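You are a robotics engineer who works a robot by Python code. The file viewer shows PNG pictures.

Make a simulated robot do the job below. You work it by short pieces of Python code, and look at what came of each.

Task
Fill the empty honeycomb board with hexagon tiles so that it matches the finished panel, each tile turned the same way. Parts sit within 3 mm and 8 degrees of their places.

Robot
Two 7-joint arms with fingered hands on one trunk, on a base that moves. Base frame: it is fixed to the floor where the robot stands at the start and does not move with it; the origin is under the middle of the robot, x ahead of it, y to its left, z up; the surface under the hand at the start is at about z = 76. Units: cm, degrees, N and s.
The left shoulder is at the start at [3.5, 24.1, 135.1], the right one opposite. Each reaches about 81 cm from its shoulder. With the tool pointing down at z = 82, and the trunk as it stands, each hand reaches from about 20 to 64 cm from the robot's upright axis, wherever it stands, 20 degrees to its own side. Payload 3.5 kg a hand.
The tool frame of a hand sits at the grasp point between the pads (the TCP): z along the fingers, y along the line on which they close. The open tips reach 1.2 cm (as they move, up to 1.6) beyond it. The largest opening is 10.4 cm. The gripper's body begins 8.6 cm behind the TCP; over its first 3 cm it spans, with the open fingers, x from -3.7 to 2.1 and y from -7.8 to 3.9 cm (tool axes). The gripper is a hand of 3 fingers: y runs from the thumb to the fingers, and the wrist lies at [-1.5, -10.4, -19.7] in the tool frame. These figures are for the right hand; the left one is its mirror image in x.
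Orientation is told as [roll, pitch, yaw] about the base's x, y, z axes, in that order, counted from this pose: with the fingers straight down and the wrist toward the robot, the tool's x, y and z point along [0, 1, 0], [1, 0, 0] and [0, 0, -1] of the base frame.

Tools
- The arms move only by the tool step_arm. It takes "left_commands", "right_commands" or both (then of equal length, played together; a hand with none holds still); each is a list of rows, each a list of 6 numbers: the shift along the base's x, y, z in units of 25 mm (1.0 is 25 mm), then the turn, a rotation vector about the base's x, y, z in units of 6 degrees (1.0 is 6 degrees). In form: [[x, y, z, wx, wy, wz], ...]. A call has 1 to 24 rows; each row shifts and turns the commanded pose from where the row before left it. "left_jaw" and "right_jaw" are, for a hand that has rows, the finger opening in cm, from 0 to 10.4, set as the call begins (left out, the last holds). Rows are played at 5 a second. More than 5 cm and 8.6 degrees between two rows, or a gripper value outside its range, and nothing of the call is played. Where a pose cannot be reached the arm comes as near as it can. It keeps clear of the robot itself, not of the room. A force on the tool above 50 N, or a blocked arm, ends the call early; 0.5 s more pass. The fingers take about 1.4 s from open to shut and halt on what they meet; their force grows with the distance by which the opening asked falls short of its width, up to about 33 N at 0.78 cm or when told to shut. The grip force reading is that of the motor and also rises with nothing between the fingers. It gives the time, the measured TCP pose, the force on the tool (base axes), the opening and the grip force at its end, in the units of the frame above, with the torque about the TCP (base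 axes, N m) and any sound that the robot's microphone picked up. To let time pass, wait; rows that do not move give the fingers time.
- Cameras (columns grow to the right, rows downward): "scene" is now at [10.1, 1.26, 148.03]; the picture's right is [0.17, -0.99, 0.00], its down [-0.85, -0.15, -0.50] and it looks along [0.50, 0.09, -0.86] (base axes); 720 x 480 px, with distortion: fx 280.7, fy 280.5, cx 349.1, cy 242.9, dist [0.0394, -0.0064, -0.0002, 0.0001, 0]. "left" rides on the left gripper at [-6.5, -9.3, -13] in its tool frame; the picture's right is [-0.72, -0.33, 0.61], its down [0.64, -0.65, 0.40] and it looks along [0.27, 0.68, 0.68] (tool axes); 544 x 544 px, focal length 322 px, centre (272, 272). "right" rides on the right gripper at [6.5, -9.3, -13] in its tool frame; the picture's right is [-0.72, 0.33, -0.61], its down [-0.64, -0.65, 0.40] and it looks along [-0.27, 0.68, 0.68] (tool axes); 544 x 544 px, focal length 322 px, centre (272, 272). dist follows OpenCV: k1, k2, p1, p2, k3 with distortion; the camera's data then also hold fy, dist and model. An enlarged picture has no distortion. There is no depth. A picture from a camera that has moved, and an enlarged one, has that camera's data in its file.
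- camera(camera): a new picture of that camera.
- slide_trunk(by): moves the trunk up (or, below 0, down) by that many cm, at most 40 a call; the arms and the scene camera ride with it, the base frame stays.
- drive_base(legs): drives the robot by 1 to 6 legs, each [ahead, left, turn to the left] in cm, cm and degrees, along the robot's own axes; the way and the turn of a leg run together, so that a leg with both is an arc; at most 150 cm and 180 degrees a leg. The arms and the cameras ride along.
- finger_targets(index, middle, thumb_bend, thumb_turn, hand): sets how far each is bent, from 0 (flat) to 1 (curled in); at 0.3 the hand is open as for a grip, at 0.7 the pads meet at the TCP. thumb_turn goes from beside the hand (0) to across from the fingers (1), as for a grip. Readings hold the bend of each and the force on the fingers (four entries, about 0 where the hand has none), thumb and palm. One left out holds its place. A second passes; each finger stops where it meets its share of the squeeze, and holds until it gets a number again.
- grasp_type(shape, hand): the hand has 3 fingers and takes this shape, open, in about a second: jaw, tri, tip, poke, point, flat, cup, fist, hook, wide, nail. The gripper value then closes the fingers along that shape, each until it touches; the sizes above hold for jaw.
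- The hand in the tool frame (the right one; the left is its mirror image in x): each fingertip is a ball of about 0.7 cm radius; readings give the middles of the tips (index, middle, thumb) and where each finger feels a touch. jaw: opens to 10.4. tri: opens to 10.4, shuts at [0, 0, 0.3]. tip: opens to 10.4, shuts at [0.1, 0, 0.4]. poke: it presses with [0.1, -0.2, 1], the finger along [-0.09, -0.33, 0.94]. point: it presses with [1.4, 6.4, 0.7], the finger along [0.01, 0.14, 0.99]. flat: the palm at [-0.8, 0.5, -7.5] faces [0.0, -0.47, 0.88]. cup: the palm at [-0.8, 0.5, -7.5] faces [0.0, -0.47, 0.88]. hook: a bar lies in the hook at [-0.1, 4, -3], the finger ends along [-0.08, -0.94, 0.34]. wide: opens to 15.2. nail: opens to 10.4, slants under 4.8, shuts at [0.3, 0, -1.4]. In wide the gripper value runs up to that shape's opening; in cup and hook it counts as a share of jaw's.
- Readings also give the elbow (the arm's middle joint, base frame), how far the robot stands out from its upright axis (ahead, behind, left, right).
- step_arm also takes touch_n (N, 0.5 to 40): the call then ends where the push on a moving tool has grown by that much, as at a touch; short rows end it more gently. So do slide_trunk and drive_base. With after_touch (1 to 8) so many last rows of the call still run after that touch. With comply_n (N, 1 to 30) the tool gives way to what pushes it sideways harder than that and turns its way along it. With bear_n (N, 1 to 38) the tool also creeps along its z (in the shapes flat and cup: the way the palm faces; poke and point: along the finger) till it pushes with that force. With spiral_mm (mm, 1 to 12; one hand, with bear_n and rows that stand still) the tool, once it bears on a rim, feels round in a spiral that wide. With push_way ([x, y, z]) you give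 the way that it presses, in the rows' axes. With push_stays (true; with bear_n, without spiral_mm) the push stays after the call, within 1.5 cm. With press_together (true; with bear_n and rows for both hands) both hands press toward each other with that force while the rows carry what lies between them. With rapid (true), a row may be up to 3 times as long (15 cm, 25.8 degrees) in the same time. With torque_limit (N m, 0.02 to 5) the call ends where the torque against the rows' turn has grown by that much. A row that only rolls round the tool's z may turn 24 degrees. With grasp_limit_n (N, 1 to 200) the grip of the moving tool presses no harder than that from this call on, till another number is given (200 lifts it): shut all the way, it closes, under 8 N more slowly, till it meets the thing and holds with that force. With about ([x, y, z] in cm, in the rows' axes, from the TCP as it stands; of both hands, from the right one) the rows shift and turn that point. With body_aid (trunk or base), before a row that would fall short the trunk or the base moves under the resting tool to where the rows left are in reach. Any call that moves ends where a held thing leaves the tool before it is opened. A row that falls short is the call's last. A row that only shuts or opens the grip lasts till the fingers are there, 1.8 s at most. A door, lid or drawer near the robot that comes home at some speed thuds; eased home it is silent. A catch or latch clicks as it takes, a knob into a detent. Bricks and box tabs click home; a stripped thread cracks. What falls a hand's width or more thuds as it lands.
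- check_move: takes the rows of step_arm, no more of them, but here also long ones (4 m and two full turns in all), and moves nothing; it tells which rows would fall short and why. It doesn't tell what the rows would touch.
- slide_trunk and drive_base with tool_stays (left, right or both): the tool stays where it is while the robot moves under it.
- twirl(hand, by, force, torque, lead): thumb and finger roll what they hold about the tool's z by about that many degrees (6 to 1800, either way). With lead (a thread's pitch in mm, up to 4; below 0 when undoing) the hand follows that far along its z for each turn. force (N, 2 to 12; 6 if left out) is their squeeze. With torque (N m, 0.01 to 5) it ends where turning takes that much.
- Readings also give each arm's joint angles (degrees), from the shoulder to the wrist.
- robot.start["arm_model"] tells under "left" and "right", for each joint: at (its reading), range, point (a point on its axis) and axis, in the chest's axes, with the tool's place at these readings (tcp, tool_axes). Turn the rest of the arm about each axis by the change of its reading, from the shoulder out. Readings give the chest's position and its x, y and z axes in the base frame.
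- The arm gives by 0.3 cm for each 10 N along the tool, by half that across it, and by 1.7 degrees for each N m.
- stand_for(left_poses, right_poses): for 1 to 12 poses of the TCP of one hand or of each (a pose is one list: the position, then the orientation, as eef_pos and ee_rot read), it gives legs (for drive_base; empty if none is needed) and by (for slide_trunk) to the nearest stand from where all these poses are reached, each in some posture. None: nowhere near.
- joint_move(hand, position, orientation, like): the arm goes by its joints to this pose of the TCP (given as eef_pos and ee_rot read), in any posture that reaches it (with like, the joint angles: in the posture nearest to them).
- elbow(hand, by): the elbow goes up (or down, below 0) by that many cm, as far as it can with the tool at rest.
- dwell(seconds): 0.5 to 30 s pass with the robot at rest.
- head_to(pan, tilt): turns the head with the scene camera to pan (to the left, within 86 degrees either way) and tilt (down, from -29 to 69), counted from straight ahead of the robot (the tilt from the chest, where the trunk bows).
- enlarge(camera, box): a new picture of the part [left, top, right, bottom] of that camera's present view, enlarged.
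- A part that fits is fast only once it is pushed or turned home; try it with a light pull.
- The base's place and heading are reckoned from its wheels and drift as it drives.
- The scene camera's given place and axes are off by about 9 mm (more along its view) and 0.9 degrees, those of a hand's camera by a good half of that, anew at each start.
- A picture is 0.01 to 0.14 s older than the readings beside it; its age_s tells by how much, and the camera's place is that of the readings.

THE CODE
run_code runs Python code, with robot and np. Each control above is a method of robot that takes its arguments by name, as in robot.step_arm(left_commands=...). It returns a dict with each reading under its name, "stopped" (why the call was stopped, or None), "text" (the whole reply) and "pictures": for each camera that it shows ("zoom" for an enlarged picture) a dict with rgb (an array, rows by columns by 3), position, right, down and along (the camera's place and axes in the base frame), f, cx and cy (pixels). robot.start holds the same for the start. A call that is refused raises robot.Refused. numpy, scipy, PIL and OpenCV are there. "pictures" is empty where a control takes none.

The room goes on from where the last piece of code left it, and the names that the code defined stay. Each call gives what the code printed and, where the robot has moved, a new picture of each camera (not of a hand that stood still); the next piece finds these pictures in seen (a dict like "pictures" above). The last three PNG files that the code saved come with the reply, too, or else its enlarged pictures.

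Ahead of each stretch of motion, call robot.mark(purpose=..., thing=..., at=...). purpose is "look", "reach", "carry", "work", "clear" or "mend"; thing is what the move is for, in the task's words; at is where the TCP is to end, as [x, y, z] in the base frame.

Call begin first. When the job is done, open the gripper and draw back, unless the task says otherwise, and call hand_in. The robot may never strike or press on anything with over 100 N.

Request:
begin()

```text
The code runs in /workdir/runs/start0.
t: 0.0
left_eef_pos: [37.92, 15.72, 108.78]
left_ee_rot: [0.0, 0.0, 0.0]
left_force: [0.0, -0.1, 0.2]
left_moment: [-0.04, -0.03, -0.01]
left_grip_width: 10.38
left_grip_force: 0.1
left_shape: jaw
left_bend: [0.3, 0.3, 0.3, 0.97]
left_finger forces: [0.0, 0.0, 0.1, 0.1, 0.1, 0.2]
left_fingertips: [[-0.57, 5.83, 0.27], [1.13, 5.94, 0.41], [-0.03, -5.87, 0.21]]
left_joint angles: [14.9, 4.9, -19.4, 139.2, -4.1, -114.5, 18.0]
left_elbow: [12.58, 25.49, 106.38]
right_eef_pos: [45.19, -13.68, 106.03]
right_ee_rot: [-0.1, 0.0, 0.0]
right_force: [0.1, 0.9, -0.5]
right_moment: [0.02, -0.03, 0.04]
right_grip_width: 10.37
right_grip_force: 0.1
right_shape: jaw
right_bend: [0.3, 0.3, 0.3, 0.97]
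right_finger forces: [0.0, 0.1, 0.0, 0.0, 0.1, 0.0]
right_fingertips: [[0.63, 5.77, 0.29], [-1.1, 5.91, 0.34], [0.01, -5.86, 0.21]]
right_joint angles: [30.4, 20.4, -35.1, 120.4, 11.3, -100.9, 40.7]
right_elbow: [19.16, -33.25, 110.99]
trunk travel left (down, up): [-44.6, 30.8]
robot x, y, heading: [0.0, -0.12, 0.1]
stands out: [52.8, 24.0, 31.9, 40.0]
chest position: [1.43, -0.03, 135.16]
chest axes: [[0.9992, 0.0, -0.0405], [0.0, 1.0, 0.0], [0.0405, 0.0, 0.9992]]
head pan, tilt: [9.9, 59.8]
at 0 s; pictures: scene, right, left
```

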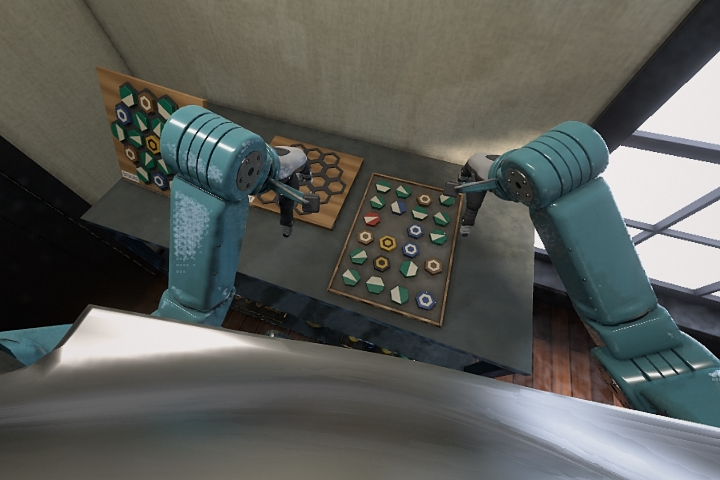

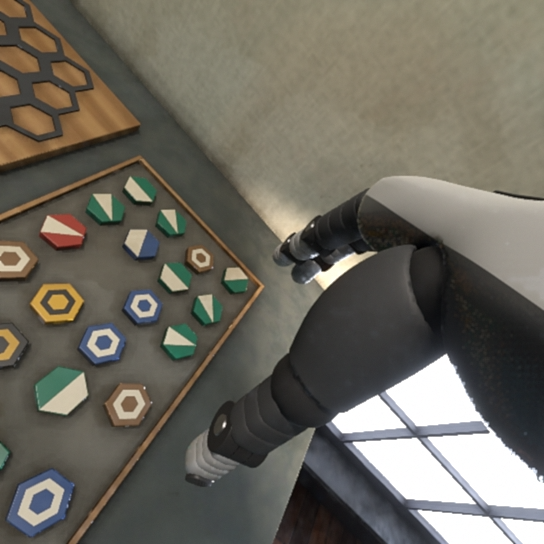

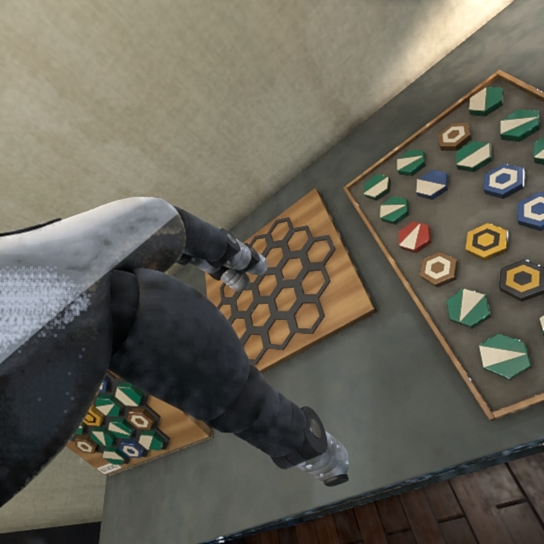

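```python
import json
from PIL import Image
print(robot.start.keys())
for k,v in robot.start['pictures'].items():
    print(k,{a:(b if a!='rgb' else b.shape) for a,b in v.items()})
print(robot.start['arm_model'])
Z={}
for n,b in dict(panel=[85,60,225,200],board=[240,115,380,255],tray=[320,165,480,335]).items():
    r=robot.enlarge(camera='scene',box=b)
    Z[n]=r['pictures']['zoom']
    print(n,{a:(b if a!='rgb' else b.shape) for a,b in Z[n].items()})
    Image.fromarray(Z[n]['rgb']).save(n+'0.png')
```

```text
dict_keys(['stopped', 'text', 't', 'left_eef_pos', 'left_ee_rot', 'left_force', 'left_moment', 'left_grip_width', 'left_grip_force', 'left_shape', 'left_bend', 'left_finger forces', 'left_fingertips', 'left_joint angles', 'left_elbow', 'right_eef_pos', 'right_ee_rot', 'right_force', 'right_moment', 'right_grip_width', 'right_grip_force', 'right_shape', 'right_bend', 'right_finger forces', 'right_fingertips', 'right_joint angles', 'right_elbow', 'trunk travel left (down, up)', 'robot x, y, heading', 'stands out', 'chest position', 'chest axes', 'head pan, tilt', 'pictures', 'arm_model'])
scene {'position': array([ 10.1 ,   1.26, 148.03]), 'right': array([ 0.1722, -0.9851,  0.    ]), 'down': array([-0.8515, -0.1489, -0.5027]), 'along': array([ 0.4952,  0.0866, -0.8644]), 'f': 280.7, 'cx': 349.1, 'cy': 242.9, 'fy': 280.5, 'dist': array([ 0.0394, -0.0064, -0.0002,  0.0001,  0.    ]), 'model': 'radial', 'age_s': 0.041, 'rgb': (480, 720, 3)}
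right {'position': array([ 35.8 ,  -7.37, 119.09]), 'right': array([ 0.3261, -0.7189,  0.614 ]), 'down': array([-0.6524, -0.6411, -0.4043]), 'along': array([ 0.6842, -0.2687, -0.678 ]), 'f': 321.7, 'cx': 272.0, 'cy': 272.0, 'age_s': 0.043, 'rgb': (544, 544, 3)}
left {'position': array([ 28.55,   9.28, 121.76]), 'right': array([-0.3259, -0.72  , -0.6126]), 'down': array([-0.6527,  0.6402, -0.4052]), 'along': array([ 0.6839,  0.2678, -0.6786]), 'f': 321.7, 'cx': 272.0, 'cy': 272.0, 'age_s': 0.025, 'rgb': (544, 544, 3)}
{'left': {'at': [14.87, 4.89, -19.44, 139.16, -4.07, -114.46, 18.01], 'range': [[-66.0, 170.0], [-23.0, 147.0], [-147.0, 147.0], [2.0, 144.0], [-164.0, 164.0], [-115.0, 115.0], [-172.0, 172.0]], 'point': [[2.0, 17.35, 0.0], [2.0, 24.05, 0.0], [4.31, 24.82, -8.71], [12.35, 25.67, -28.43], [18.46, 22.6, -22.03], [26.17, 17.28, -5.58], [29.65, 17.28, -9.84]], 'axis': [[0.0, -1.0, 0.0], [0.9665, 0.0, 0.2566], [-0.2557, -0.0853, 0.963], [-0.3011, -0.9395, -0.1631], [-0.4073, 0.2814, -0.8688], [-0.2391, -0.951, -0.1959], [-0.6336, 0.0, 0.7737]], 'slides': [False, False, False, False, False, False, False], 'tcp': [37.4, 15.77, -24.87], 'tool_axes': [[0.0, 1.0, 0.0], [0.9992, 0.0, 0.0404], [0.0404, 0.0, -0.9992]]}, 'right': {'at': [30.4, 20.37, -35.13, 120.37, 11.29, -100.86, 40.74], 'range': [[-66.0, 170.0], [-23.0, 147.0], [-147.0, 147.0], [2.0, 144.0], [-164.0, 164.0], [-115.0, 115.0], [-172.0, 172.0]], 'point': [[2.0, -17.35, 0.0], [2.0, -24.05, 0.0], [6.29, -27.2, -7.32], [18.62, -33.0, -23.69], [25.04, -27.36, -19.85], [33.67, -15.22, -8.18], [37.16, -15.22, -12.44]], 'axis': [[0.0, -1.0, 0.0], [-0.8625, 0.0, -0.506], [0.4744, -0.3481, -0.8086], [0.3523, -0.7667, 0.5367], [0.4563, 0.6414, 0.6168], [0.5055, -0.7572, 0.4136], [0.6333, 0.0001, -0.7739]], 'slides':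 [False, False, False, False, False, False, False], 'tcp': [44.9, -13.71, -27.47], 'tool_axes': [[-0.0005, 1.0, -0.0003], [0.9992, 0.0005, 0.04], [0.04, -0.0003, -0.9992]]}}
panel {'position': array([ 10.1 ,   1.26, 148.03]), 'right': array([ 0.1722, -0.9851,  0.    ]), 'down': array([-0.8515, -0.1489, -0.5027]), 'along': array([ 0.4952,  0.0866, -0.8644]), 'f': 984.1, 'cx': 1022.9, 'cy': 628.1, 'age_s': 0.041, 'rgb': (482, 720, 3)}
board {'position': array([ 10.1 ,   1.26, 148.03]), 'right': array([ 0.1722, -0.9851,  0.    ]), 'down': array([-0.8515, -0.1489, -0.5027]), 'along': array([ 0.4952,  0.0866, -0.8644]), 'f': 973.4, 'cx': 494.4, 'cy': 440.0, 'age_s': 0.041, 'rgb': (482, 720, 3)}
tray {'position': array([ 10.1 ,   1.26, 148.03]), 'right': array([ 0.1722, -0.9851,  0.    ]), 'down': array([-0.8515, -0.1489, -0.5027]), 'along': array([ 0.4952,  0.0866, -0.8644]), 'f': 798.5, 'cx': 216.6, 'cy': 220.9, 'age_s': 0.041, 'rgb': (482, 720, 3)}
at 0 s; pictures: panel0.png, board0.png, tray0.png
```

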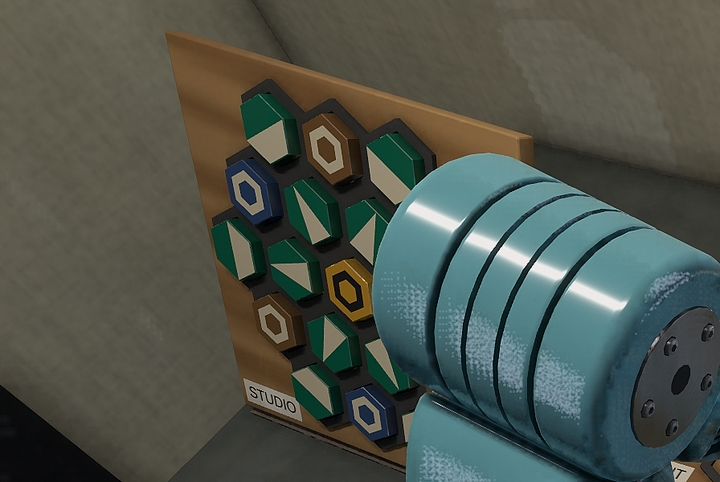

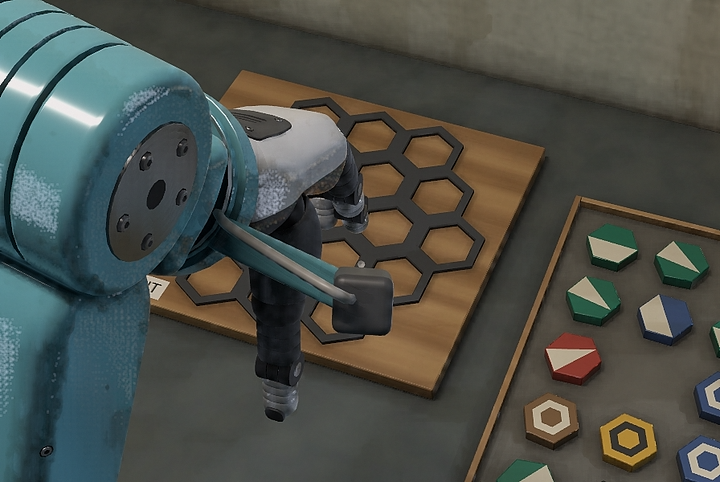

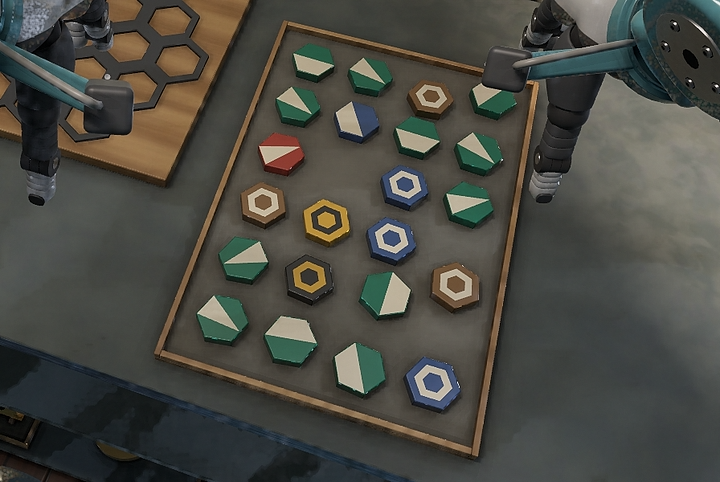

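```python
for n,c,b in [('lpanel','left',[50,350,230,500]),('lboard','left',[190,170,400,380]),('rtray','right',[0,140,280,420])]:
    r=robot.enlarge(camera=c,box=b)
    Z[n]=r['pictures']['zoom']
    print(n,{a:(b if a!='rgb' else b.shape) for a,b in Z[n].items()})
    Image.fromarray(Z[n]['rgb']).save(n+'0.png')
```

```text
lpanel {'position': array([ 28.55,   9.28, 121.76]), 'right': array([-0.3259, -0.72  , -0.6126]), 'down': array([-0.6527,  0.6402, -0.4052]), 'along': array([ 0.6839,  0.2678, -0.6786]), 'f': 972.3, 'cx': 670.9, 'cy': -190.4, 'age_s': 0.025, 'rgb': (544, 544, 3)}
lboard {'position': array([ 28.55,   9.28, 121.76]), 'right': array([-0.3259, -0.72  , -0.6126]), 'down': array([-0.6527,  0.6402, -0.4052]), 'along': array([ 0.6839,  0.2678, -0.6786]), 'f': 833.4, 'cx': 212.4, 'cy': 264.2, 'age_s': 0.025, 'rgb': (544, 544, 3)}
rtray {'position': array([ 35.8 ,  -7.37, 119.09]), 'right': array([ 0.3261, -0.7189,  0.614 ]), 'down': array([-0.6524, -0.6411, -0.4043]), 'along': array([ 0.6842, -0.2687, -0.678 ]), 'f': 625.1, 'cx': 528.5, 'cy': 256.5, 'age_s': 0.043, 'rgb': (544, 544, 3)}
at 0 s; pictures: lpanel0.png, lboard0.png, rtray0.png
```

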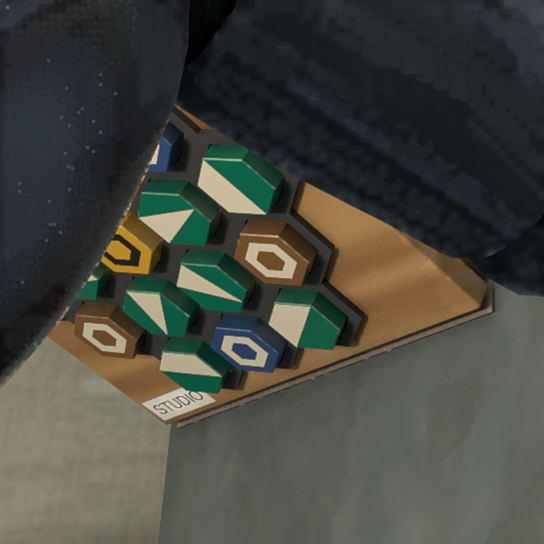

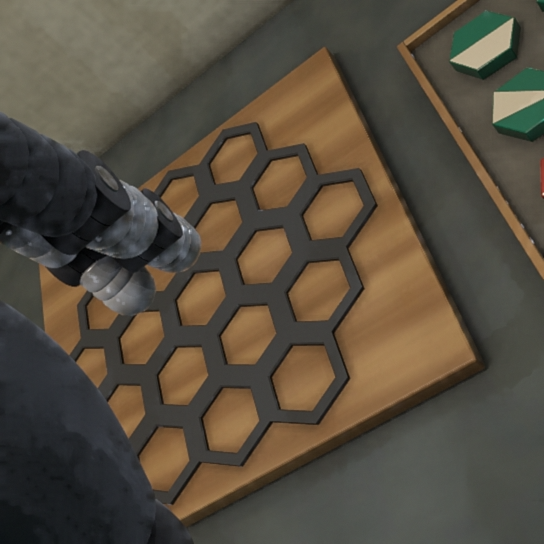

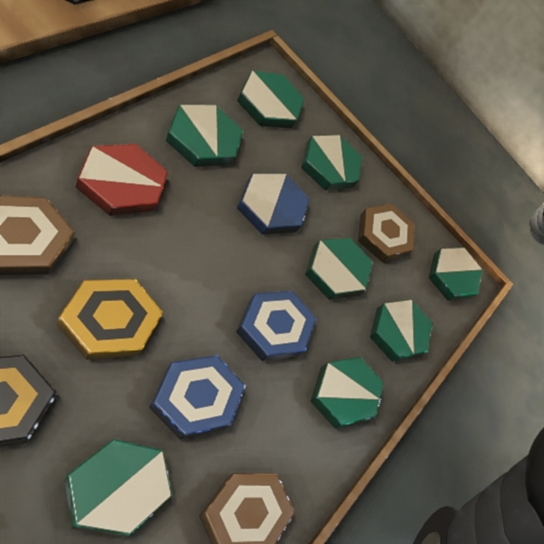

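```python
import cv2
from scipy.spatial.transform import Rotation as Rot
np.set_printoptions(precision=2,suppress=True,linewidth=160)
def ray(P,u,v):
    if 'dist' in P and P.get('dist') is not None:
        K=np.array([[P['f'],0,P['cx']],[0,P.get('fy',P['f']),P['cy']],[0,0,1]])
        x,y=cv2.undistortPoints(np.array([[[u,v]]],float),K,np.array(P['dist'],float))[0,0]
    else:
        x=(u-P['cx'])/P['f'];y=(v-P['cy'])/P['f']
    d=P['along']+x*P['right']+y*P['down']
    return d/np.linalg.norm(d)
def onz(P,u,v,z):
    d=ray(P,u,v);return P['position']+d*(z-P['position'][2])/d[2]
def proj(P,X):
    X=np.atleast_2d(X)-P['position']
    x=X@P['right']/(X@P['along']);y=X@P['down']/(X@P['along'])
    if 'dist' in P and P.get('dist') is not None:
        k1,k2,p1,p2,k3=P['dist'];r2=x*x+y*y;c=1+k1*r2+k2*r2**2+k3*r2**3
        x,y=x*c+2*p1*x*y+p2*(r2+2*x*x),y*c+p1*(r2+2*y*y)+2*p2*x*y
    return np.stack([P['cx']+P['f']*x,P['cy']+P.get('fy',P['f'])*y],-1)
def tri(obs):
    A=np.zeros((3,3));b=np.zeros(3)
    for P,u,v in obs:
        d=ray(P,u,v);M=np.eye(3)-np.outer(d,d);A+=M;b+=M@P['position']
    X=np.linalg.solve(A,b)
    return X,[np.linalg.norm(np.cross(X-P['position'],ray(P,u,v))) for P,u,v in obs]
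S0=robot.start['pictures']
print('board corners',[onz(Z['board'],*p,77.5) for p in [(242,70),(544,148),(433,392)]])
print(tri([(Z['board'],544,148),(Z['lboard'],326,47)]),tri([(Z['board'],433,392),(Z['lboard'],480,364)]))
print('tray corners',[onz(Z['tray'],*p,77.5) for p in [(286,21),(538,82),(478,456),(156,353)]])
print(tri([(Z['tray'],286,21),(Z['rtray'],273,33),(Z['lboard'],399,45)]))
print(tri([(Z['tray'],405,184),(Z['rtray'],280,322)]),tri([(Z['tray'],327,220),(Z['rtray'],113,315)]))
print('panel',tri([(Z['panel'],272,322),(Z['lpanel'],103,337)]),tri([(Z['panel'],367,414),(Z['lpanel'],243,351)]),tri([(Z['panel'],346,293),(Z['lpanel'],120,250)]))
```

```text
board corners [array([91.2 , 43.02, 77.5 ]), array([85.16,  9.27, 77.5 ]), array([54.31, 14.37, 77.5 ])]
(array([92.18,  9.77, 70.52]), [np.float64(0.388133325415928), np.float64(0.38813332541593604)]) (array([47.65, 13.01, 87.39]), [np.float64(0.6443896394564231), np.float64(0.6443896394564262)])
tray corners [array([79.18,  4.91, 77.5 ]), array([ 74.79, -24.52,  77.5 ]), array([ 31.06, -18.23,  77.5 ]), array([35.5 , 11.44, 77.5 ])]
(array([76.14,  5.31, 79.31]), [np.float64(1.0457899252221872), np.float64(0.503404853491031), np.float64(0.552446608289593)])
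(array([52.61, -9.06, 85.82]), [np.float64(0.05096246439412326), np.float64(0.05096246439412382)]) (array([48.73, -2.54, 83.65]), [np.float64(0.16077160811709118), np.float64(0.16077160811707067)])
panel (array([63.44, 77.33, 86.7 ]), [np.float64(0.8394194847249735), np.float64(0.83941948472498)]) (array([57.9 , 67.61, 82.93]), [np.float64(0.7807348607332665), np.float64(0.7807348607332841)]) (array([64.31, 68.4 , 90.59]), [np.float64(0.7603879808096242), np.float64(0.7603879808096095)])
at 0 s; pictures: none, as the robot has not moved
```

```python
r=robot.enlarge(camera='left',box=[330,60,544,274]);Z['ltray']=r['pictures']['zoom'];Image.fromarray(Z['ltray']['rgb']).save('ltray0.png')
r=robot.enlarge(camera='right',box=[0,0,180,180]);Z['rboard']=r['pictures']['zoom'];Image.fromarray(Z['rboard']['rgb']).save('rboard0.png')
print('table',[onz(S0['scene'],*p,76) for p in [(82,218),(531,374),(300,295)]])
print(tri([(S0['left'],487,239),(S0['right'],58,302)]),tri([(S0['left'],504,180),(S0['right'],143,306)]),tri([(S0['left'],438,268),(S0['right'],13,259)]),tri([(S0['left'],455,134),(S0['right'],200,258)]))
print(tri([(S0['left'],317,188),(S0['right'],139,126)]))
```

```text
table [array([46.  , 89.89, 76.  ]), array([ 24.24, -38.64,  76.  ]), array([33.22, 18.63, 76.  ])]
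(array([50.21, -2.06, 79.23]), [np.float64(0.0010402899100858413), np.float64(0.001040289910082266)]) (array([56.03, -9.42, 78.5 ]), [np.float64(0.09970352183062633), np.float64(0.09970352183060883)]) (array([51.49,  4.41, 78.51]), [np.float64(0.03998634068351543), np.float64(0.03998634068350961)]) (array([ 67.34, -11.36,  79.48]), [np.float64(0.16743292111190874), np.float64(0.16743292111190505)])
(array([79.86,  9.28, 80.04]), [np.float64(0.04168141735102027), np.float64(0.041681417351034505)])
at 0 s; pictures: ltray0.png, rboard0.png
```

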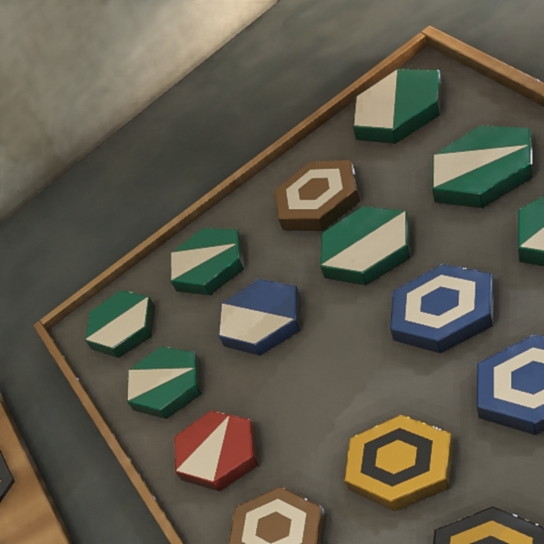

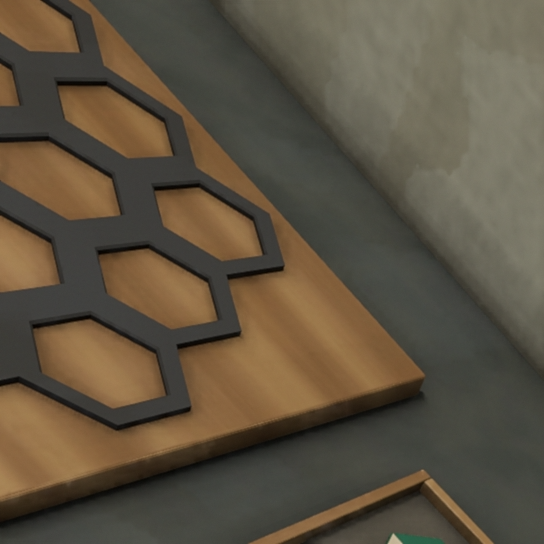

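```python
th=np.radians(-9.6)
def T2B(X,Y,z=78): return [X*np.cos(th)-Y*np.sin(th),X*np.sin(th)+Y*np.cos(th),z]
cells=[T2B(78,34),T2B(78,47),T2B(67,28),T2B(67,53),T2B(56,34),T2B(56,47)]
tiles=[T2B(72,13),T2B(72,-8),T2B(38,13),T2B(38,-8)]
def q(l=None,r=None):
    kw={}
    if l: kw['left_poses']=l
    if r: kw['right_poses']=r
    try:
        a=robot.stand_for(**kw); print(a['text'])
    except Exception as e: print('ERR',e)
for yaw in (0,-40,40):
    print('yaw',yaw)
    q(l=[p+[0,0,yaw] for p in cells+tiles])
    q(r=[p+[0,0,yaw] for p in cells+tiles])
    q(l=[p+[0,0,yaw] for p in cells])
    q(r=[p+[0,0,yaw] for p in tiles])
```

```text
yaw 0
legs: [[7.5, 7.5, 0.0], [0.0, 0.0, -60.0]]
by: -10.0
legs: [[15.0, 37.5, 0.0], [0.0, 0.0, 30.0]]
by: -20.0
legs: [[7.5, 7.5, 0.0], [0.0, 0.0, -15.0]]
by: -30.0
legs: [[7.5, 7.5, 0.0], [0.0, 0.0, 30.0]]
by: -10.0
yaw -40
legs: [[15.0, 30.0, 0.0], [0.0, 0.0, -90.0]]
by: -10.0
legs: [[15.0, 45.0, 0.0], [0.0, 0.0, 30.0]]
by: -20.0
legs: [[7.5, 15.0, 0.0], [0.0, 0.0, -30.0]]
by: -30.0
legs: [[7.5, 0.0, 0.0], [0.0, 0.0, 60.0]]
by: -10.0
yaw 40
legs: [[7.5, 15.0, 0.0], [0.0, 0.0, -90.0]]
by: -10.0
legs: None
by: None
legs: [[7.5, 15.0, 0.0], [0.0, 0.0, -30.0]]
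by: -30.0
legs: [[7.5, 0.0, 0.0], [0.0, 0.0, 60.0]]
by: -10.0
at 0 s; pictures: scene
```

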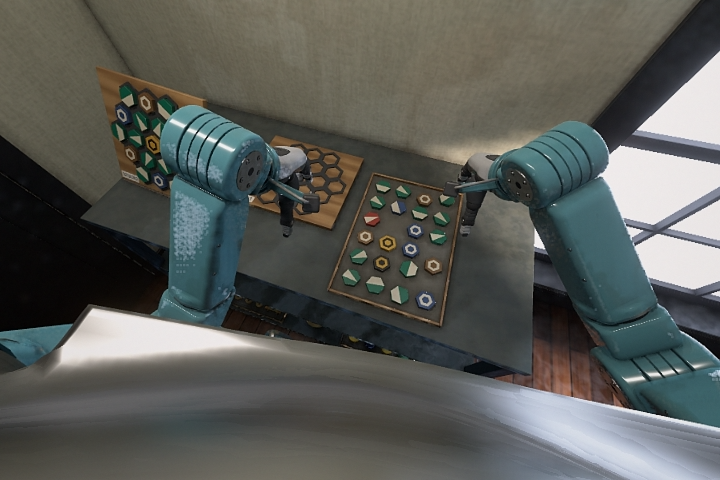

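```python
AM=robot.start['arm_model']
R0=np.array([[0,1,0],[1,0,0],[0,0,-1]],float).T
def Rtool(rpy): return Rot.from_euler('xyz',rpy,degrees=True).as_matrix()@R0
def rpy_of(R): return Rot.from_matrix(R@R0.T).as_euler('xyz',degrees=True)
def _rod(a,t):
    K=np.array([[0,-a[2],a[1]],[a[2],0,-a[0]],[-a[1],a[0],0]]);return np.eye(3)+np.sin(t)*K+(1-np.cos(t))*K@K
def fk(side,qq,full=False):
    m=AM[side];R=np.eye(3);p=np.zeros(3);ax=[];pt=[]
    for i in range(7):
        a=np.array(m['axis'][i]);a=a/np.linalg.norm(a);c=np.array(m['point'][i])
        ax.append(R@a);pt.append(R@c+p)
        Ri=_rod(a,np.radians(qq[i]-m['at'][i]));p=p+R@(c-Ri@c);R=R@Ri
    X=R@np.array(m['tcp'])+p;Rt=R@np.array(m['tool_axes']).T
    return (X,Rt,np.array(ax),np.array(pt)) if full else (X,Rt)
print(fk('left',AM['left']['at']))
for X in (76,82,86,90,94,98):
    print(X,end=' ');q(l=[T2B(X,40)+[0,0,-10]])
r=robot.enlarge(camera='scene',box=[200,260,540,420]);Image.fromarray(r['pictures']['zoom']['rgb']).save('front0.png')
r=robot.enlarge(camera='left',box=[300,380,544,544]);Image.fromarray(r['pictures']['zoom']['rgb']).save('front1.png')
r=robot.enlarge(camera='right',box=[220,380,400,544]);Image.fromarray(r['pictures']['zoom']['rgb']).save('front2.png')
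```

```text
(array([ 37.4 ,  15.77, -24.87]), array([[ 0.  ,  1.  ,  0.04],
       [ 1.  ,  0.  ,  0.  ],
       [ 0.  ,  0.04, -1.  ]]))
76 legs: [[7.5, 7.5, 0.0], [0.0, 0.0, -15.0]]
by: -30.0
82 legs: [[7.5, 7.5, 0.0], [0.0, 0.0, -30.0]]
by: -30.0
86 legs: [[15.0, 30.0, 0.0], [0.0, 0.0, -30.0]]
by: -30.0
90 legs: [[15.0, 30.0, 0.0], [0.0, 0.0, -60.0]]
by: -30.0
94 legs: [[15.0, 30.0, 0.0], [0.0, 0.0, -60.0]]
by: -30.0
98 legs: [[15.0, 30.0, 0.0], [0.0, 0.0, -60.0]]
by: -30.0
at 0 s; pictures: scene, front0.png, front1.png, front2.png
```

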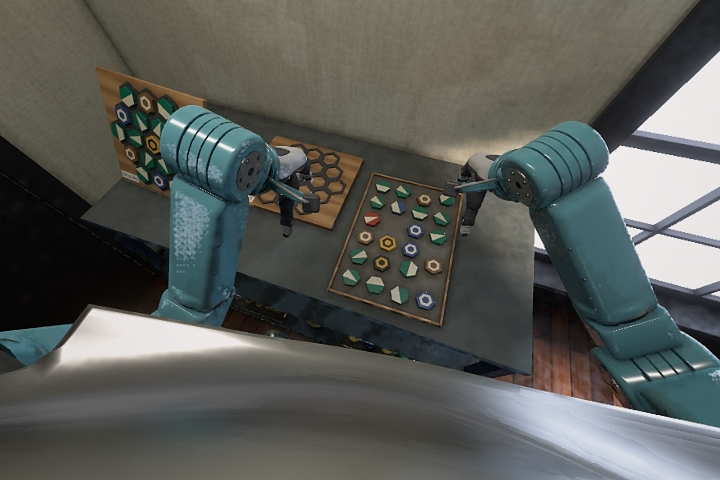

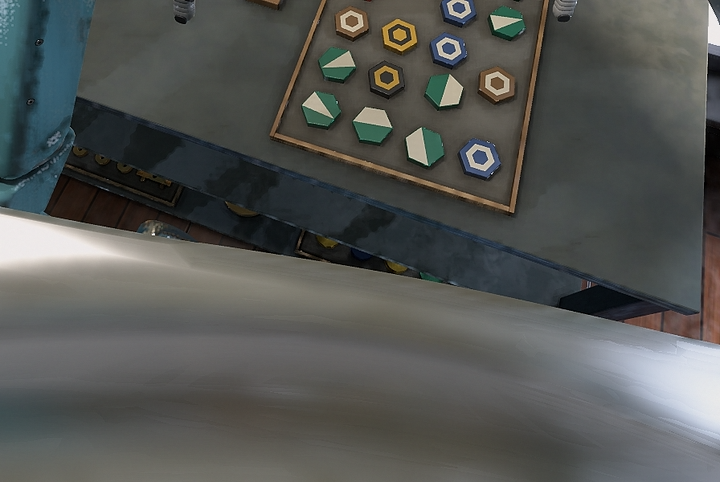

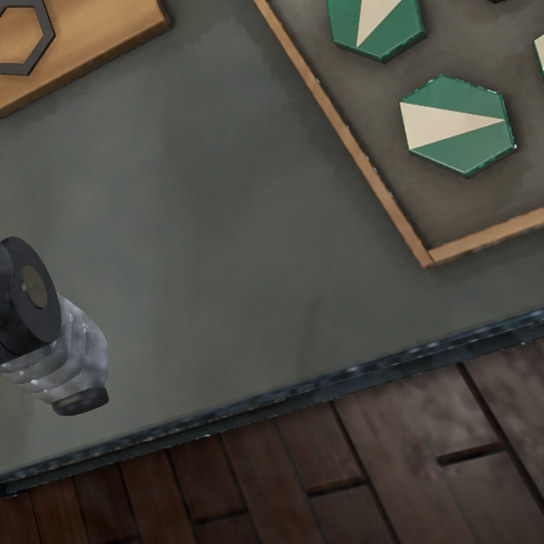

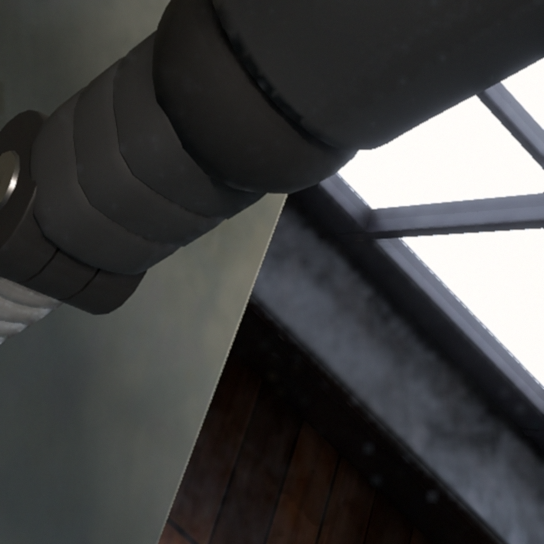

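```python
def zoom(cam,box):
    return robot.enlarge(camera=cam,box=[float(b) for b in box])['pictures']['zoom']
def mosaic(cam,box,k=4):
    """stitch enlarged pictures into one pinhole picture of scale k"""
    W,H=(720,480) if cam=='scene' else (544,544)
    f0=280.7 if cam=='scene' else 321.7
    bw,bh=W/k,H/k
    nx=max(1,int(np.ceil((box[2]-box[0])/(bw*0.96))));ny=max(1,int(np.ceil((box[3]-box[1])/(bh*0.96))))
    xs=np.linspace(box[0],box[2]-bw,nx) if nx>1 else [(box[0]+box[2]-bw)/2]
    ys=np.linspace(box[1],box[3]-bh,ny) if ny>1 else [(box[1]+box[3]-bh)/2]
    zs=[]
    for y in ys:
        for x in xs:
            x=min(max(x,0),W-bw);y=min(max(y,0),H-bh)
            zs.append(zoom(cam,[x,y,x+bw,y+bh]))
    return zs
def sample(zs,X):
    """X (...,3) -> rgb from list of pictures"""
    sh=X.shape[:-1];Xf=X.reshape(-1,3);out=np.zeros(sh+(3,),np.float32);best=np.full(sh,0.)
    for P in zs:
        uv=proj(P,Xf).reshape(sh+(2,)).astype(np.float32);h,w=P['rgb'].shape[:2]
        m=np.minimum(np.minimum(uv[...,0],w-uv[...,0]),np.minimum(uv[...,1],h-uv[...,1]))
        m=np.where(((Xf-P['position'])@P['along']).reshape(sh)>0,m,-1)
        im=cv2.remap(P['rgb'].astype(np.float32),uv[...,0]-.5,uv[...,1]-.5,cv2.INTER_LINEAR,borderMode=cv2.BORDER_REPLICATE)
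        s=m>best;out[s]=im[s];best[s]=m[s]
    return out
eX=np.array([np.cos(th),np.sin(th),0]);eY=np.array([-np.sin(th),np.cos(th),0])
def topview(zs,X0,X1,Y0,Y1,z,s=20):
    r=X1-(np.arange(int((X1-X0)*s))+.5)/s;c=Y1-(np.arange(int((Y1-Y0)*s))+.5)/s
    G=r[:,None,None]*eX+c[None,:,None]*eY+np.array([0,0,z])
    return sample(zs,G).astype(np.uint8)
M0=dict(tray=mosaic('scene',[325,168,475,330],6),panel=mosaic('scene',[95,65,215,200],6),board=mosaic('scene',[240,130,370,235],5),
        lboard=mosaic('left',[200,180,385,375],4),lpanel=mosaic('left',[60,360,220,480],5),rtray=mosaic('right',[0,150,270,544],3),ltray=mosaic('left',[340,65,544,420],3))
Image.fromarray(topview(M0['tray'],31,80,-15,21,77.6)).save('a.png')
Image.fromarray(topview(M0['lboard'],48,86,20,60,77.8)).save('b.png')
Image.fromarray(topview(M0['rtray'],31,80,-15,21,77.6)).save('c.png')
```

```text
at 0 s; pictures: a.png, b.png, c.png
```

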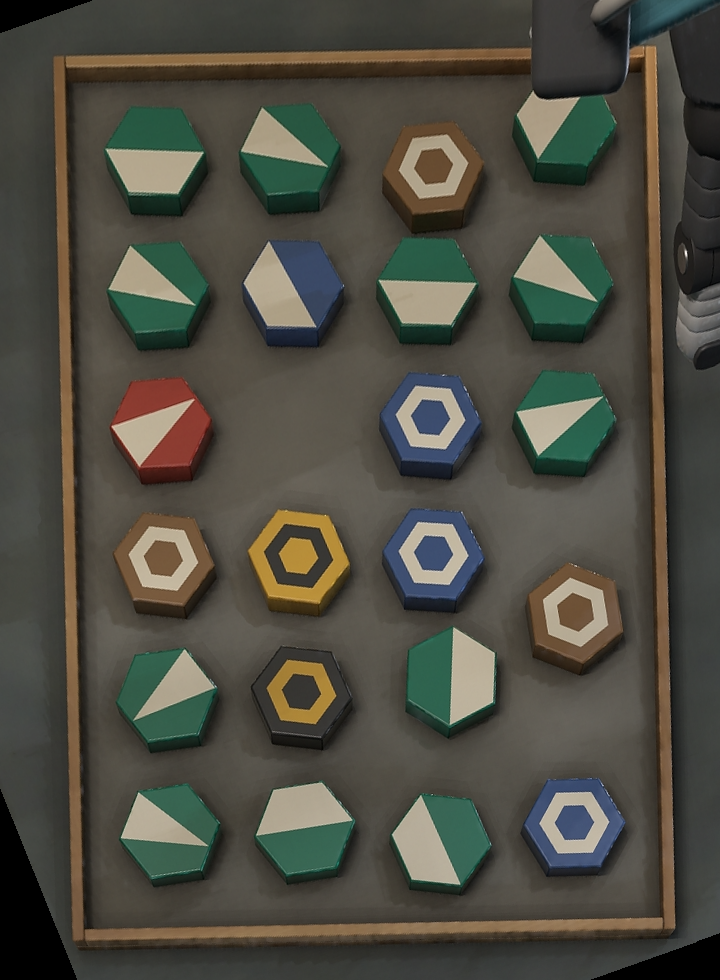

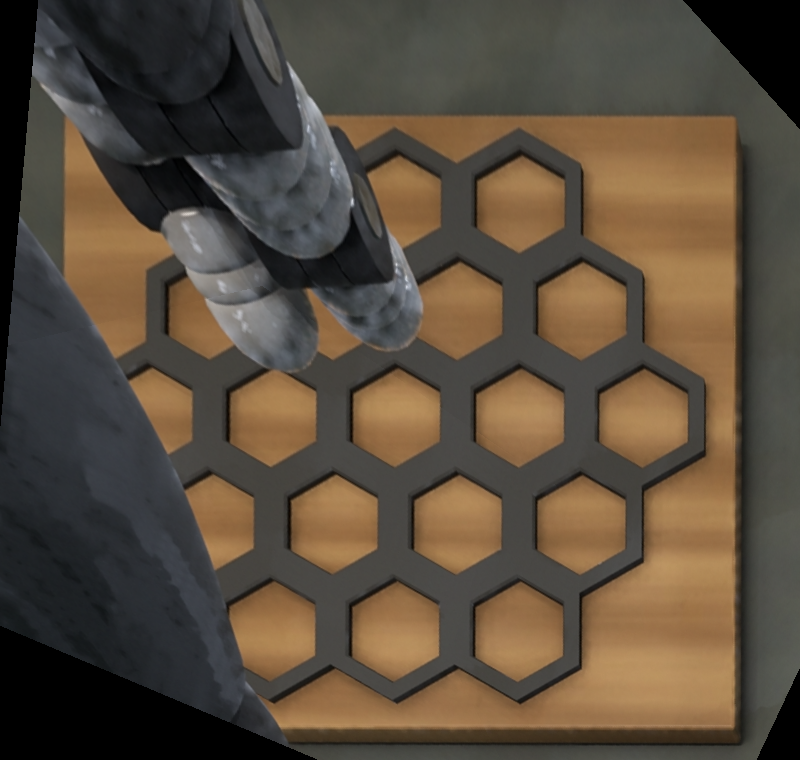

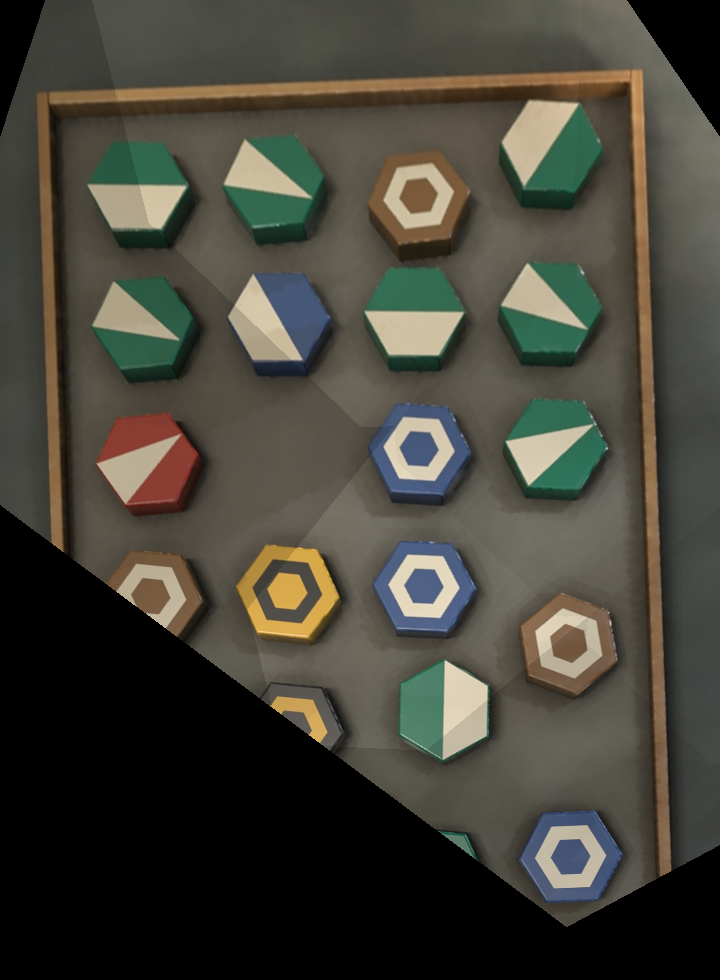

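```python
pitch=6.15
CELLS={}
for r_,n in enumerate([3,4,5,4,3]):
    for c_ in range(n): CELLS[(r_,c_)]=np.array([(c_-(n-1)/2)*pitch,(2-r_)*pitch*np.sqrt(3)/2])  # right, up
def pnp(P,pts):
    K=np.array([[P['f'],0,P['cx']],[0,P['f'],P['cy']],[0,0,1]])
    o=np.array([list(CELLS[k])+[0] for k in pts],float);i=np.array(list(pts.values()),float)
    ok,rv,tv=cv2.solvePnP(o,i,K,None,flags=cv2.SOLVEPNP_SQPNP)
    C=np.stack([P['right'],P['down'],P['along']],1)
    return C@cv2.Rodrigues(rv)[0],P['position']+C@tv.ravel()
Rp,cp=pnp(Z['panel'],{(0,1):(326,151),(1,0):(248,193),(2,2):(347,293),(3,0):(272,322),(4,1):(367,414)})
print(Rp,cp)
Rl,cl=pnp(Z['lpanel'],{(3,3):(270,260),(2,2):(122,250),(3,0):(103,337),(4,1):(243,351)})
print(Rl,cl)
def planeview(zs,R,c,w=19,h=18,s=22):
    a=-w+(np.arange(int(2*w*s))+.5)/s;b=h-(np.arange(int(2*h*s))+.5)/s
    return sample(zs,c+a[None,:,None]*R[:,0]+b[:,None,None]*R[:,1]).astype(np.uint8)
Image.fromarray(planeview(M0['panel'],Rp,cp)).save('a.png')
Image.fromarray(planeview(M0['lpanel'],Rl,cl)).save('b.png')
```

```text
[[-0.24  0.47 -0.85]
 [-0.97 -0.13  0.2 ]
 [-0.02  0.87  0.49]] [63.78 66.66 92.33]
[[-0.22  0.5  -0.84]
 [-0.97 -0.13  0.18]
 [-0.02  0.86  0.51]] [63.78 68.6  90.06]
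at 0 s; pictures: a.png, b.png
```

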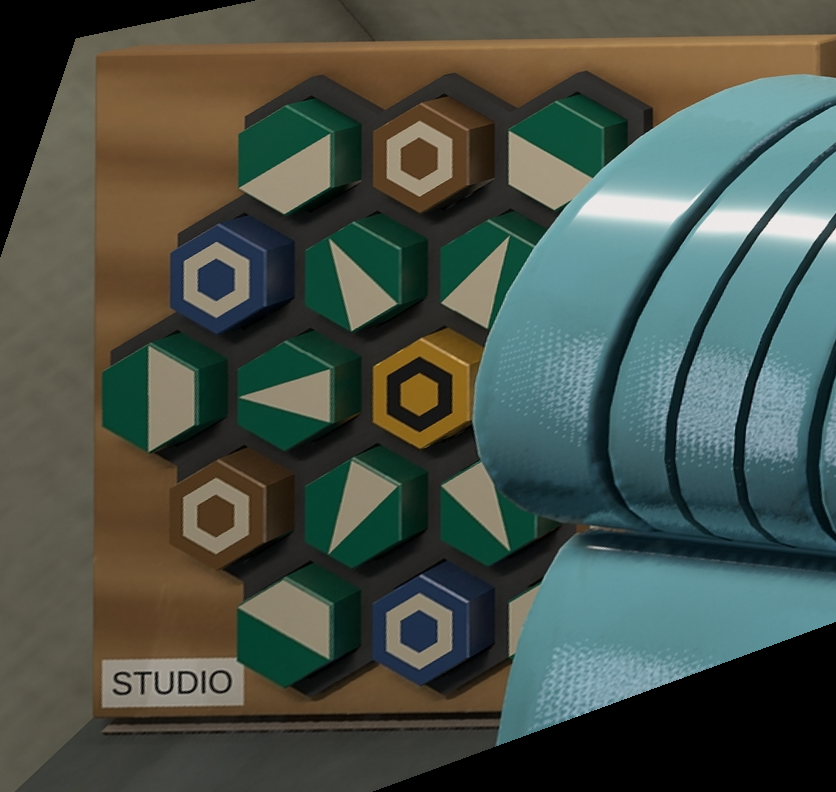

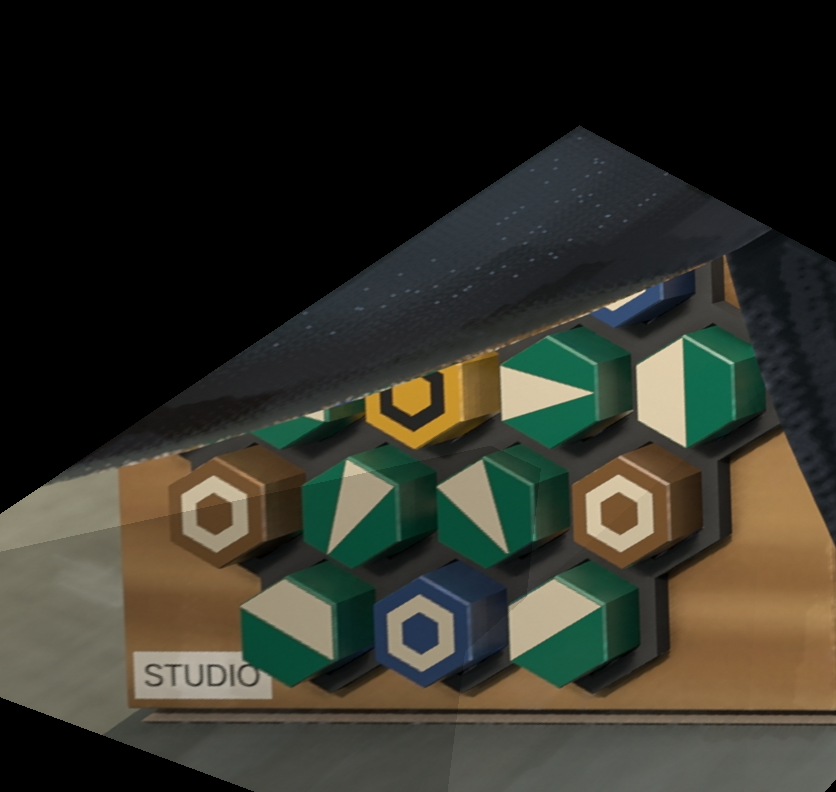

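```python
# rough tile list from the scene top view (pixel of top centre, cream direction in table frame)
raw={'H1':(157,150,180),'W1':(291,147,63),'N1':(433,166,5),'H2':(565,120,58),
'W2':(158,286,57),'xb':(293,284,120),'H3':(428,281,180),'W3':(561,281,55),
'xr':(161,423,123),'B1':(430,417,0),'W4':(564,417,122),
'N2':(164,558,-3),'Y':(299,556,2),'B2':(433,553,2),'N3':(575,612,-24),
'W5':(168,694,-54),'xk':(301,692,-3),'H4':(452,678,-90),
'W6':(170,832,64),'H5':(305,828,7),'H6':(441,839,115),'B3':(574,823,0)}
TL={k:np.array([80-v[1]/20-1.0,21-v[0]/20+0.3,v[2]]) for k,v in raw.items()}
BC=np.array([86-415/20+0.5,60-395/20])
def cellXY(k): return BC+np.array([CELLS[k][1],-CELLS[k][0]])
KIND={(2,2):'Y',(0,1):'N',(3,0):'N',(3,3):'N',(1,0):'B',(1,3):'B',(4,1):'B'}
for k in [(1,1),(1,2),(2,1),(2,3),(3,1),(3,2)]:KIND[k]='W'
for k in [(0,0),(0,2),(2,0),(2,4),(4,0),(4,2)]:KIND[k]='H'
ALPHA={k:(round(np.degrees(np.arctan2(*(BC-cellXY(k))[::-1]))) if KIND[k] in 'WH' else 30) for k in CELLS}
print({k:(KIND[k],ALPHA[k]) for k in sorted(CELLS)})
LIM=np.array(AM['left']['range'])
def ik(X,R,q0,side='left',it=40,qpref=None):
    q_=np.array(q0,float)
    for i in range(it):
        x,Rt,ax,pt=fk(side,q_,True)
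        e=np.r_[(X-x)/20,Rot.from_matrix(R@Rt.T).as_rotvec()]
        J=np.r_[np.cross(ax,x-pt).T/20,ax.T]
        Ji=J.T@np.linalg.inv(J@J.T+1e-3*np.eye(6))
        dq=Ji@e
        if i<it-8:
            mid=LIM.mean(1);hw=(LIM[:,1]-LIM[:,0])/2;u=(q_-mid)/hw
            g=-0.5*u**7
            if qpref is not None: g=g+0.15*np.radians(qpref-q_)*np.array([0,1,0.5,0,0,0,0])
            dq=dq+(np.eye(7)-Ji@J)@g
        dq=np.degrees(dq);dq*=min(1,25/np.abs(dq).max())
        q_=np.clip(q_+dq,LIM[:,0],LIM[:,1])
    x,Rt,ax,pt=fk(side,q_,True)
    return q_,np.linalg.norm(X-x)+20*np.linalg.norm(Rot.from_matrix(R@Rt.T).as_rotvec()),pt
def inchest(st,X,Y,z,yaw):
    # st: X',Y',heading(table frame),by
    Rz=Rot.from_euler('z',st[2],degrees=True).as_matrix();Rc=Rz@Rot.from_euler('y',2.3,degrees=True).as_matrix()
    c=np.array([st[0],st[1],135.16+st[3]])+Rz@np.array([1.43,0,0])
    return Rc.T@(np.array([X,Y,z])-c),Rc.T@Rtool([0,0,yaw]),Rc,c
import time
for st in [(6,7,-35,-15),(6,7,-35,-22),(6,4,-22,-25),(6,9,-45,-15)]:
    print(st)
    for n,p in [(k,TL[k]) for k in ['H1','H2','W6','H5','B3','W5']]+[(k,cellXY(k)) for k in [(0,0),(0,2),(2,0),(4,0),(4,2)]]:
        s=''
        for yaw in (-120,-90,-60,-30,0,30,60,90):
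            X,R,_,_=inchest(st,p[0],p[1],78,yaw)
            q_,e,pt=ik(X,R,[30,30,-30,90,0,-60,0],it=25,qpref=np.array([0,35,-30,0,0,0,0]))
            m=np.minimum(q_-LIM[:,0],LIM[:,1]-q_)
            s+=' %4d:%s'%(yaw,('e%3d m%2d'%(q_[3],m.min())) if e<.3 else '   --   ')
        print('%7s'%str(n),s)
```

```text
{(0, 0): ('H', -150), (0, 1): ('N', 30), (0, 2): ('H', 150), (1, 0): ('B', 30), (1, 1): ('W', -150), (1, 2): ('W', 150), (1, 3): ('B', 30), (2, 0): ('H', -90), (2, 1): ('W', -90), (2, 2): ('Y', 30), (2, 3): ('W', 90), (2, 4): ('H', 90), (3, 0): ('N', 30), (3, 1): ('W', -30), (3, 2): ('W', 30), (3, 3): ('N', 30), (4, 0): ('H', -30), (4, 1): ('B', 30), (4, 2): ('H', 30)}
(6, 7, -35, -15)
     H1  -120:   --     -90:e 49 m46  -60:e 72 m62  -30:e 85 m58    0:e 88 m44   30:e 82 m27   60:e 66 m16   90:e 37 m13
     H2  -120:   --     -90:   --     -60:e 43 m41  -30:e 56 m42    0:e 51 m34   30:e 11 m 9   60:   --      90:   --   
     W6  -120:e126 m17  -90:e134 m 9  -60:e140 m 3  -30:e143 m 0    0:e140 m 3   30:e134 m 9   60:e126 m 4   90:   --   
     H5  -120:e123 m20  -90:e131 m12  -60:e137 m 6  -30:e137 m 6    0:e132 m11   30:e124 m12   60:e115 m 1   90:   --   
     B3  -120:e106 m37  -90:e116 m27  -60:e121 m22  -30:e118 m25    0:e109 m15   30:e 96 m 4   60:   --      90:   --   
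     W5  -120:e114 m29  -90:e124 m19  -60:e132 m11  -30:e137 m 6    0:e136 m 7   30:e129 m14   60:e120 m 4   90:   --   
 (0, 0)  -120:   --     -90:   --     -60:   --     -30:e 22 m20    0:e 55 m53   30:e 63 m60   60:e 55 m42   90:e 23 m21
 (0, 2)  -120:   --     -90:   --     -60:e 24 m22  -30:e 59 m57    0:e 73 m65   30:e 74 m46   60:e 63 m30   90:e 36 m24
 (2, 0)  -120:   --     -90:   --     -60:   --     -30:e 56 m34    0:e 75 m31   30:e 84 m35   60:e 83 m39   90:e 71 m21
 (4, 0)  -120:e 55 m12  -90:   --     -60:e 80 m26  -30:e 95 m23    0:e107 m23   30:e113 m25   60:e113 m28   90:e105 m10
 (4, 2)  -120:e 79 m27  -90:e 89 m38  -60:e101 m27  -30:e113 m25    0:e121 m22   30:e124 m19   60:e119 m13   90:e109 m 9
(6, 7, -35, -22)
     H1  -120:e 29 m22  -90:e 61 m40  -60:e 82 m52  -30:e 94 m48    0:e 97 m33   30:e 91 m16   60:e 76 m10   90:e 53 m 6
     H2  -120:   --     -90:e 19 m17  -60:e 57 m48  -30:e 67 m45    0:e 63 m35   30:e 42 m26   60:   --      90:   --   
     W6  -120:e137 m 6  -90:   --     -60:   --     -30:   --       0:   --      30:   --      60:e136 m 0   90:   --   
     H5  -120:e133 m10  -90:e142 m 1  -60:   --     -30:   --       0:e144 m 0   30:e134 m 6   60:   --      90:   --   
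     B3  -120:e115 m28  -90:e126 m17  -60:e130 m13  -30:e128 m14    0:e118 m 8   30:   --      60:   --      90:   --   
     W5  -120:e124 m19  -90:e134 m 9  -60:e143 m 0  -30:   --       0:   --      30:e140 m 3   60:e130 m 0   90:   --   
 (0, 0)  -120:   --     -90:   --     -60:   --     -30:e 45 m43    0:e 67 m55   30:e 73 m48   60:e 67 m30   90:e 45 m22
 (0, 2)  -120:   --     -90:   --     -60:e 46 m44  -30:e 70 m63    0:e 83 m53   30:e 84 m35   60:e 74 m19   90:e 52 m14
 (2, 0)  -120:   --     -90:   --     -60:e 39 m36  -30:e 68 m34    0:e 85 m35   30:e 93 m38   60:e 92 m27   90:e 81 m13
 (4, 0)  -120:e 67 m15  -90:e 76 m21  -60:e 89 m27  -30:e104 m27    0:e116 m27   30:e123 m20   60:e122 m16   90:e114 m11
 (4, 2)  -120:e 88 m22  -90:e 98 m30  -60:e110 m30  -30:e123 m20    0:e131 m12   30:e134 m 9   60:e129 m 7   90:e118 m 8
(6, 4, -22, -25)
     H1  -120:   --     -90:e 42 m34  -60:e 69 m46  -30:e 84 m45    0:e 88 m32   30:e 81 m18   60:e 63 m10   90:e 28 m 9
     H2  -120:   --     -90:   --     -60:e 36 m32  -30:e 53 m33    0:e 48 m26   30:   --      60:   --      90:   --   
     W6  -120:e132 m11  -90:e142 m 1  -60:   --     -30:   --       0:   --      30:   --      60:e136 m 0   90:   --   
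     H5  -120:e128 m15  -90:e139 m 4  -60:   --     -30:   --       0:   --      30:e134 m 5   60:   --      90:   --   
     B3  -120:e110 m33  -90:e122 m21  -60:e129 m14  -30:e127 m10    0:e118 m 6   30:   --      60:   --      90:   --   
     W5  -120:e117 m26  -90:e128 m15  -60:e139 m 4  -30:   --       0:   --      30:e138 m 5   60:e127 m 0   90:   --   
 (0, 0)  -120:   --     -90:   --     -60:   --     -30:e 11 m 9    0:e 53 m51   30:e 60 m46   60:e 51 m34   90:   --   
 (0, 2)  -120:   --     -90:   --     -60:   --     -30:e 56 m52    0:e 71 m48   30:e 72 m35   60:e 59 m23   90:e 21 m19
 (2, 0)  -120:   --     -90:   --     -60:   --     -30:e 58 m54    0:e 77 m55   30:e 86 m43   60:e 83 m25   90:e 70 m14
 (4, 0)  -120:e 55 m13  -90:e 67 m21  -60:e 83 m33  -30:e 99 m39    0:e112 m31   30:e118 m25   60:e116 m11   90:e107 m12
 (4, 2)  -120:e 79 m22  -90:e 90 m39  -60:e104 m39  -30:e117 m26    0:e127 m16   30:e128 m15   60:e122 m 8   90:e111 m 7
(6, 9, -45, -15)
     H1  -120:e 33 m30  -90:e 62 m51  -60:e 81 m62  -30:e 93 m50    0:e 96 m43   30:e 90 m24   60:e 76 m14   90:e 55 m 9
     H2  -120:   --     -90:e 29 m27  -60:e 59 m56  -30:e 68 m51    0:e 64 m41   30:e 44 m31   60:   --      90:   --   
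     W6  -120:e131 m12  -90:e138 m 5  -60:e143 m 0  -30:   --       0:e142 m 1   30:e136 m 7   60:e129 m 3   90:   --   
     H5  -120:e128 m15  -90:e135 m 8  -60:e140 m 3  -30:e140 m 3    0:e135 m 8   30:e127 m10   60:e118 m 0   90:   --   
     B3  -120:e112 m31  -90:e121 m22  -60:e124 m19  -30:e121 m22    0:e112 m14   30:e100 m 3   60:   --      90:   --   
     W5  -120:e120 m23  -90:e128 m15  -60:e136 m 7  -30:e140 m 3    0:e139 m 4   30:e133 m10   60:e125 m 3   90:   --   
 (0, 0)  -120:   --     -90:   --     -60:   --     -30:e 40 m38    0:e 63 m34   30:e 71 m42   60:e 65 m40   90:e 45 m28
 (0, 2)  -120:   --     -90:   --     -60:e 44 m42  -30:e 68 m40    0:e 81 m44   30:e 82 m45   60:e 73 m26   90:e 54 m18
 (2, 0)  -120:   --     -90:   --     -60:e 27 m25  -30:e 61 m24    0:e 79 m24   30:e 89 m27   60:e 88 m33   90:e 78 m20
 (4, 0)  -120:e 61 m37  -90:e 70 m20  -60:e 83 m20  -30:   --       0:e109 m18   30:e116 m20   60:e116 m24   90:e109 m 9
 (4, 2)  -120:e 85 m41  -90:e 94 m24  -60:e105 m22  -30:e116 m20    0:e125 m18   30:e128 m15   60:e124 m13   90:e115 m 8
at 0 s; pictures: none, as the robot has not moved
```

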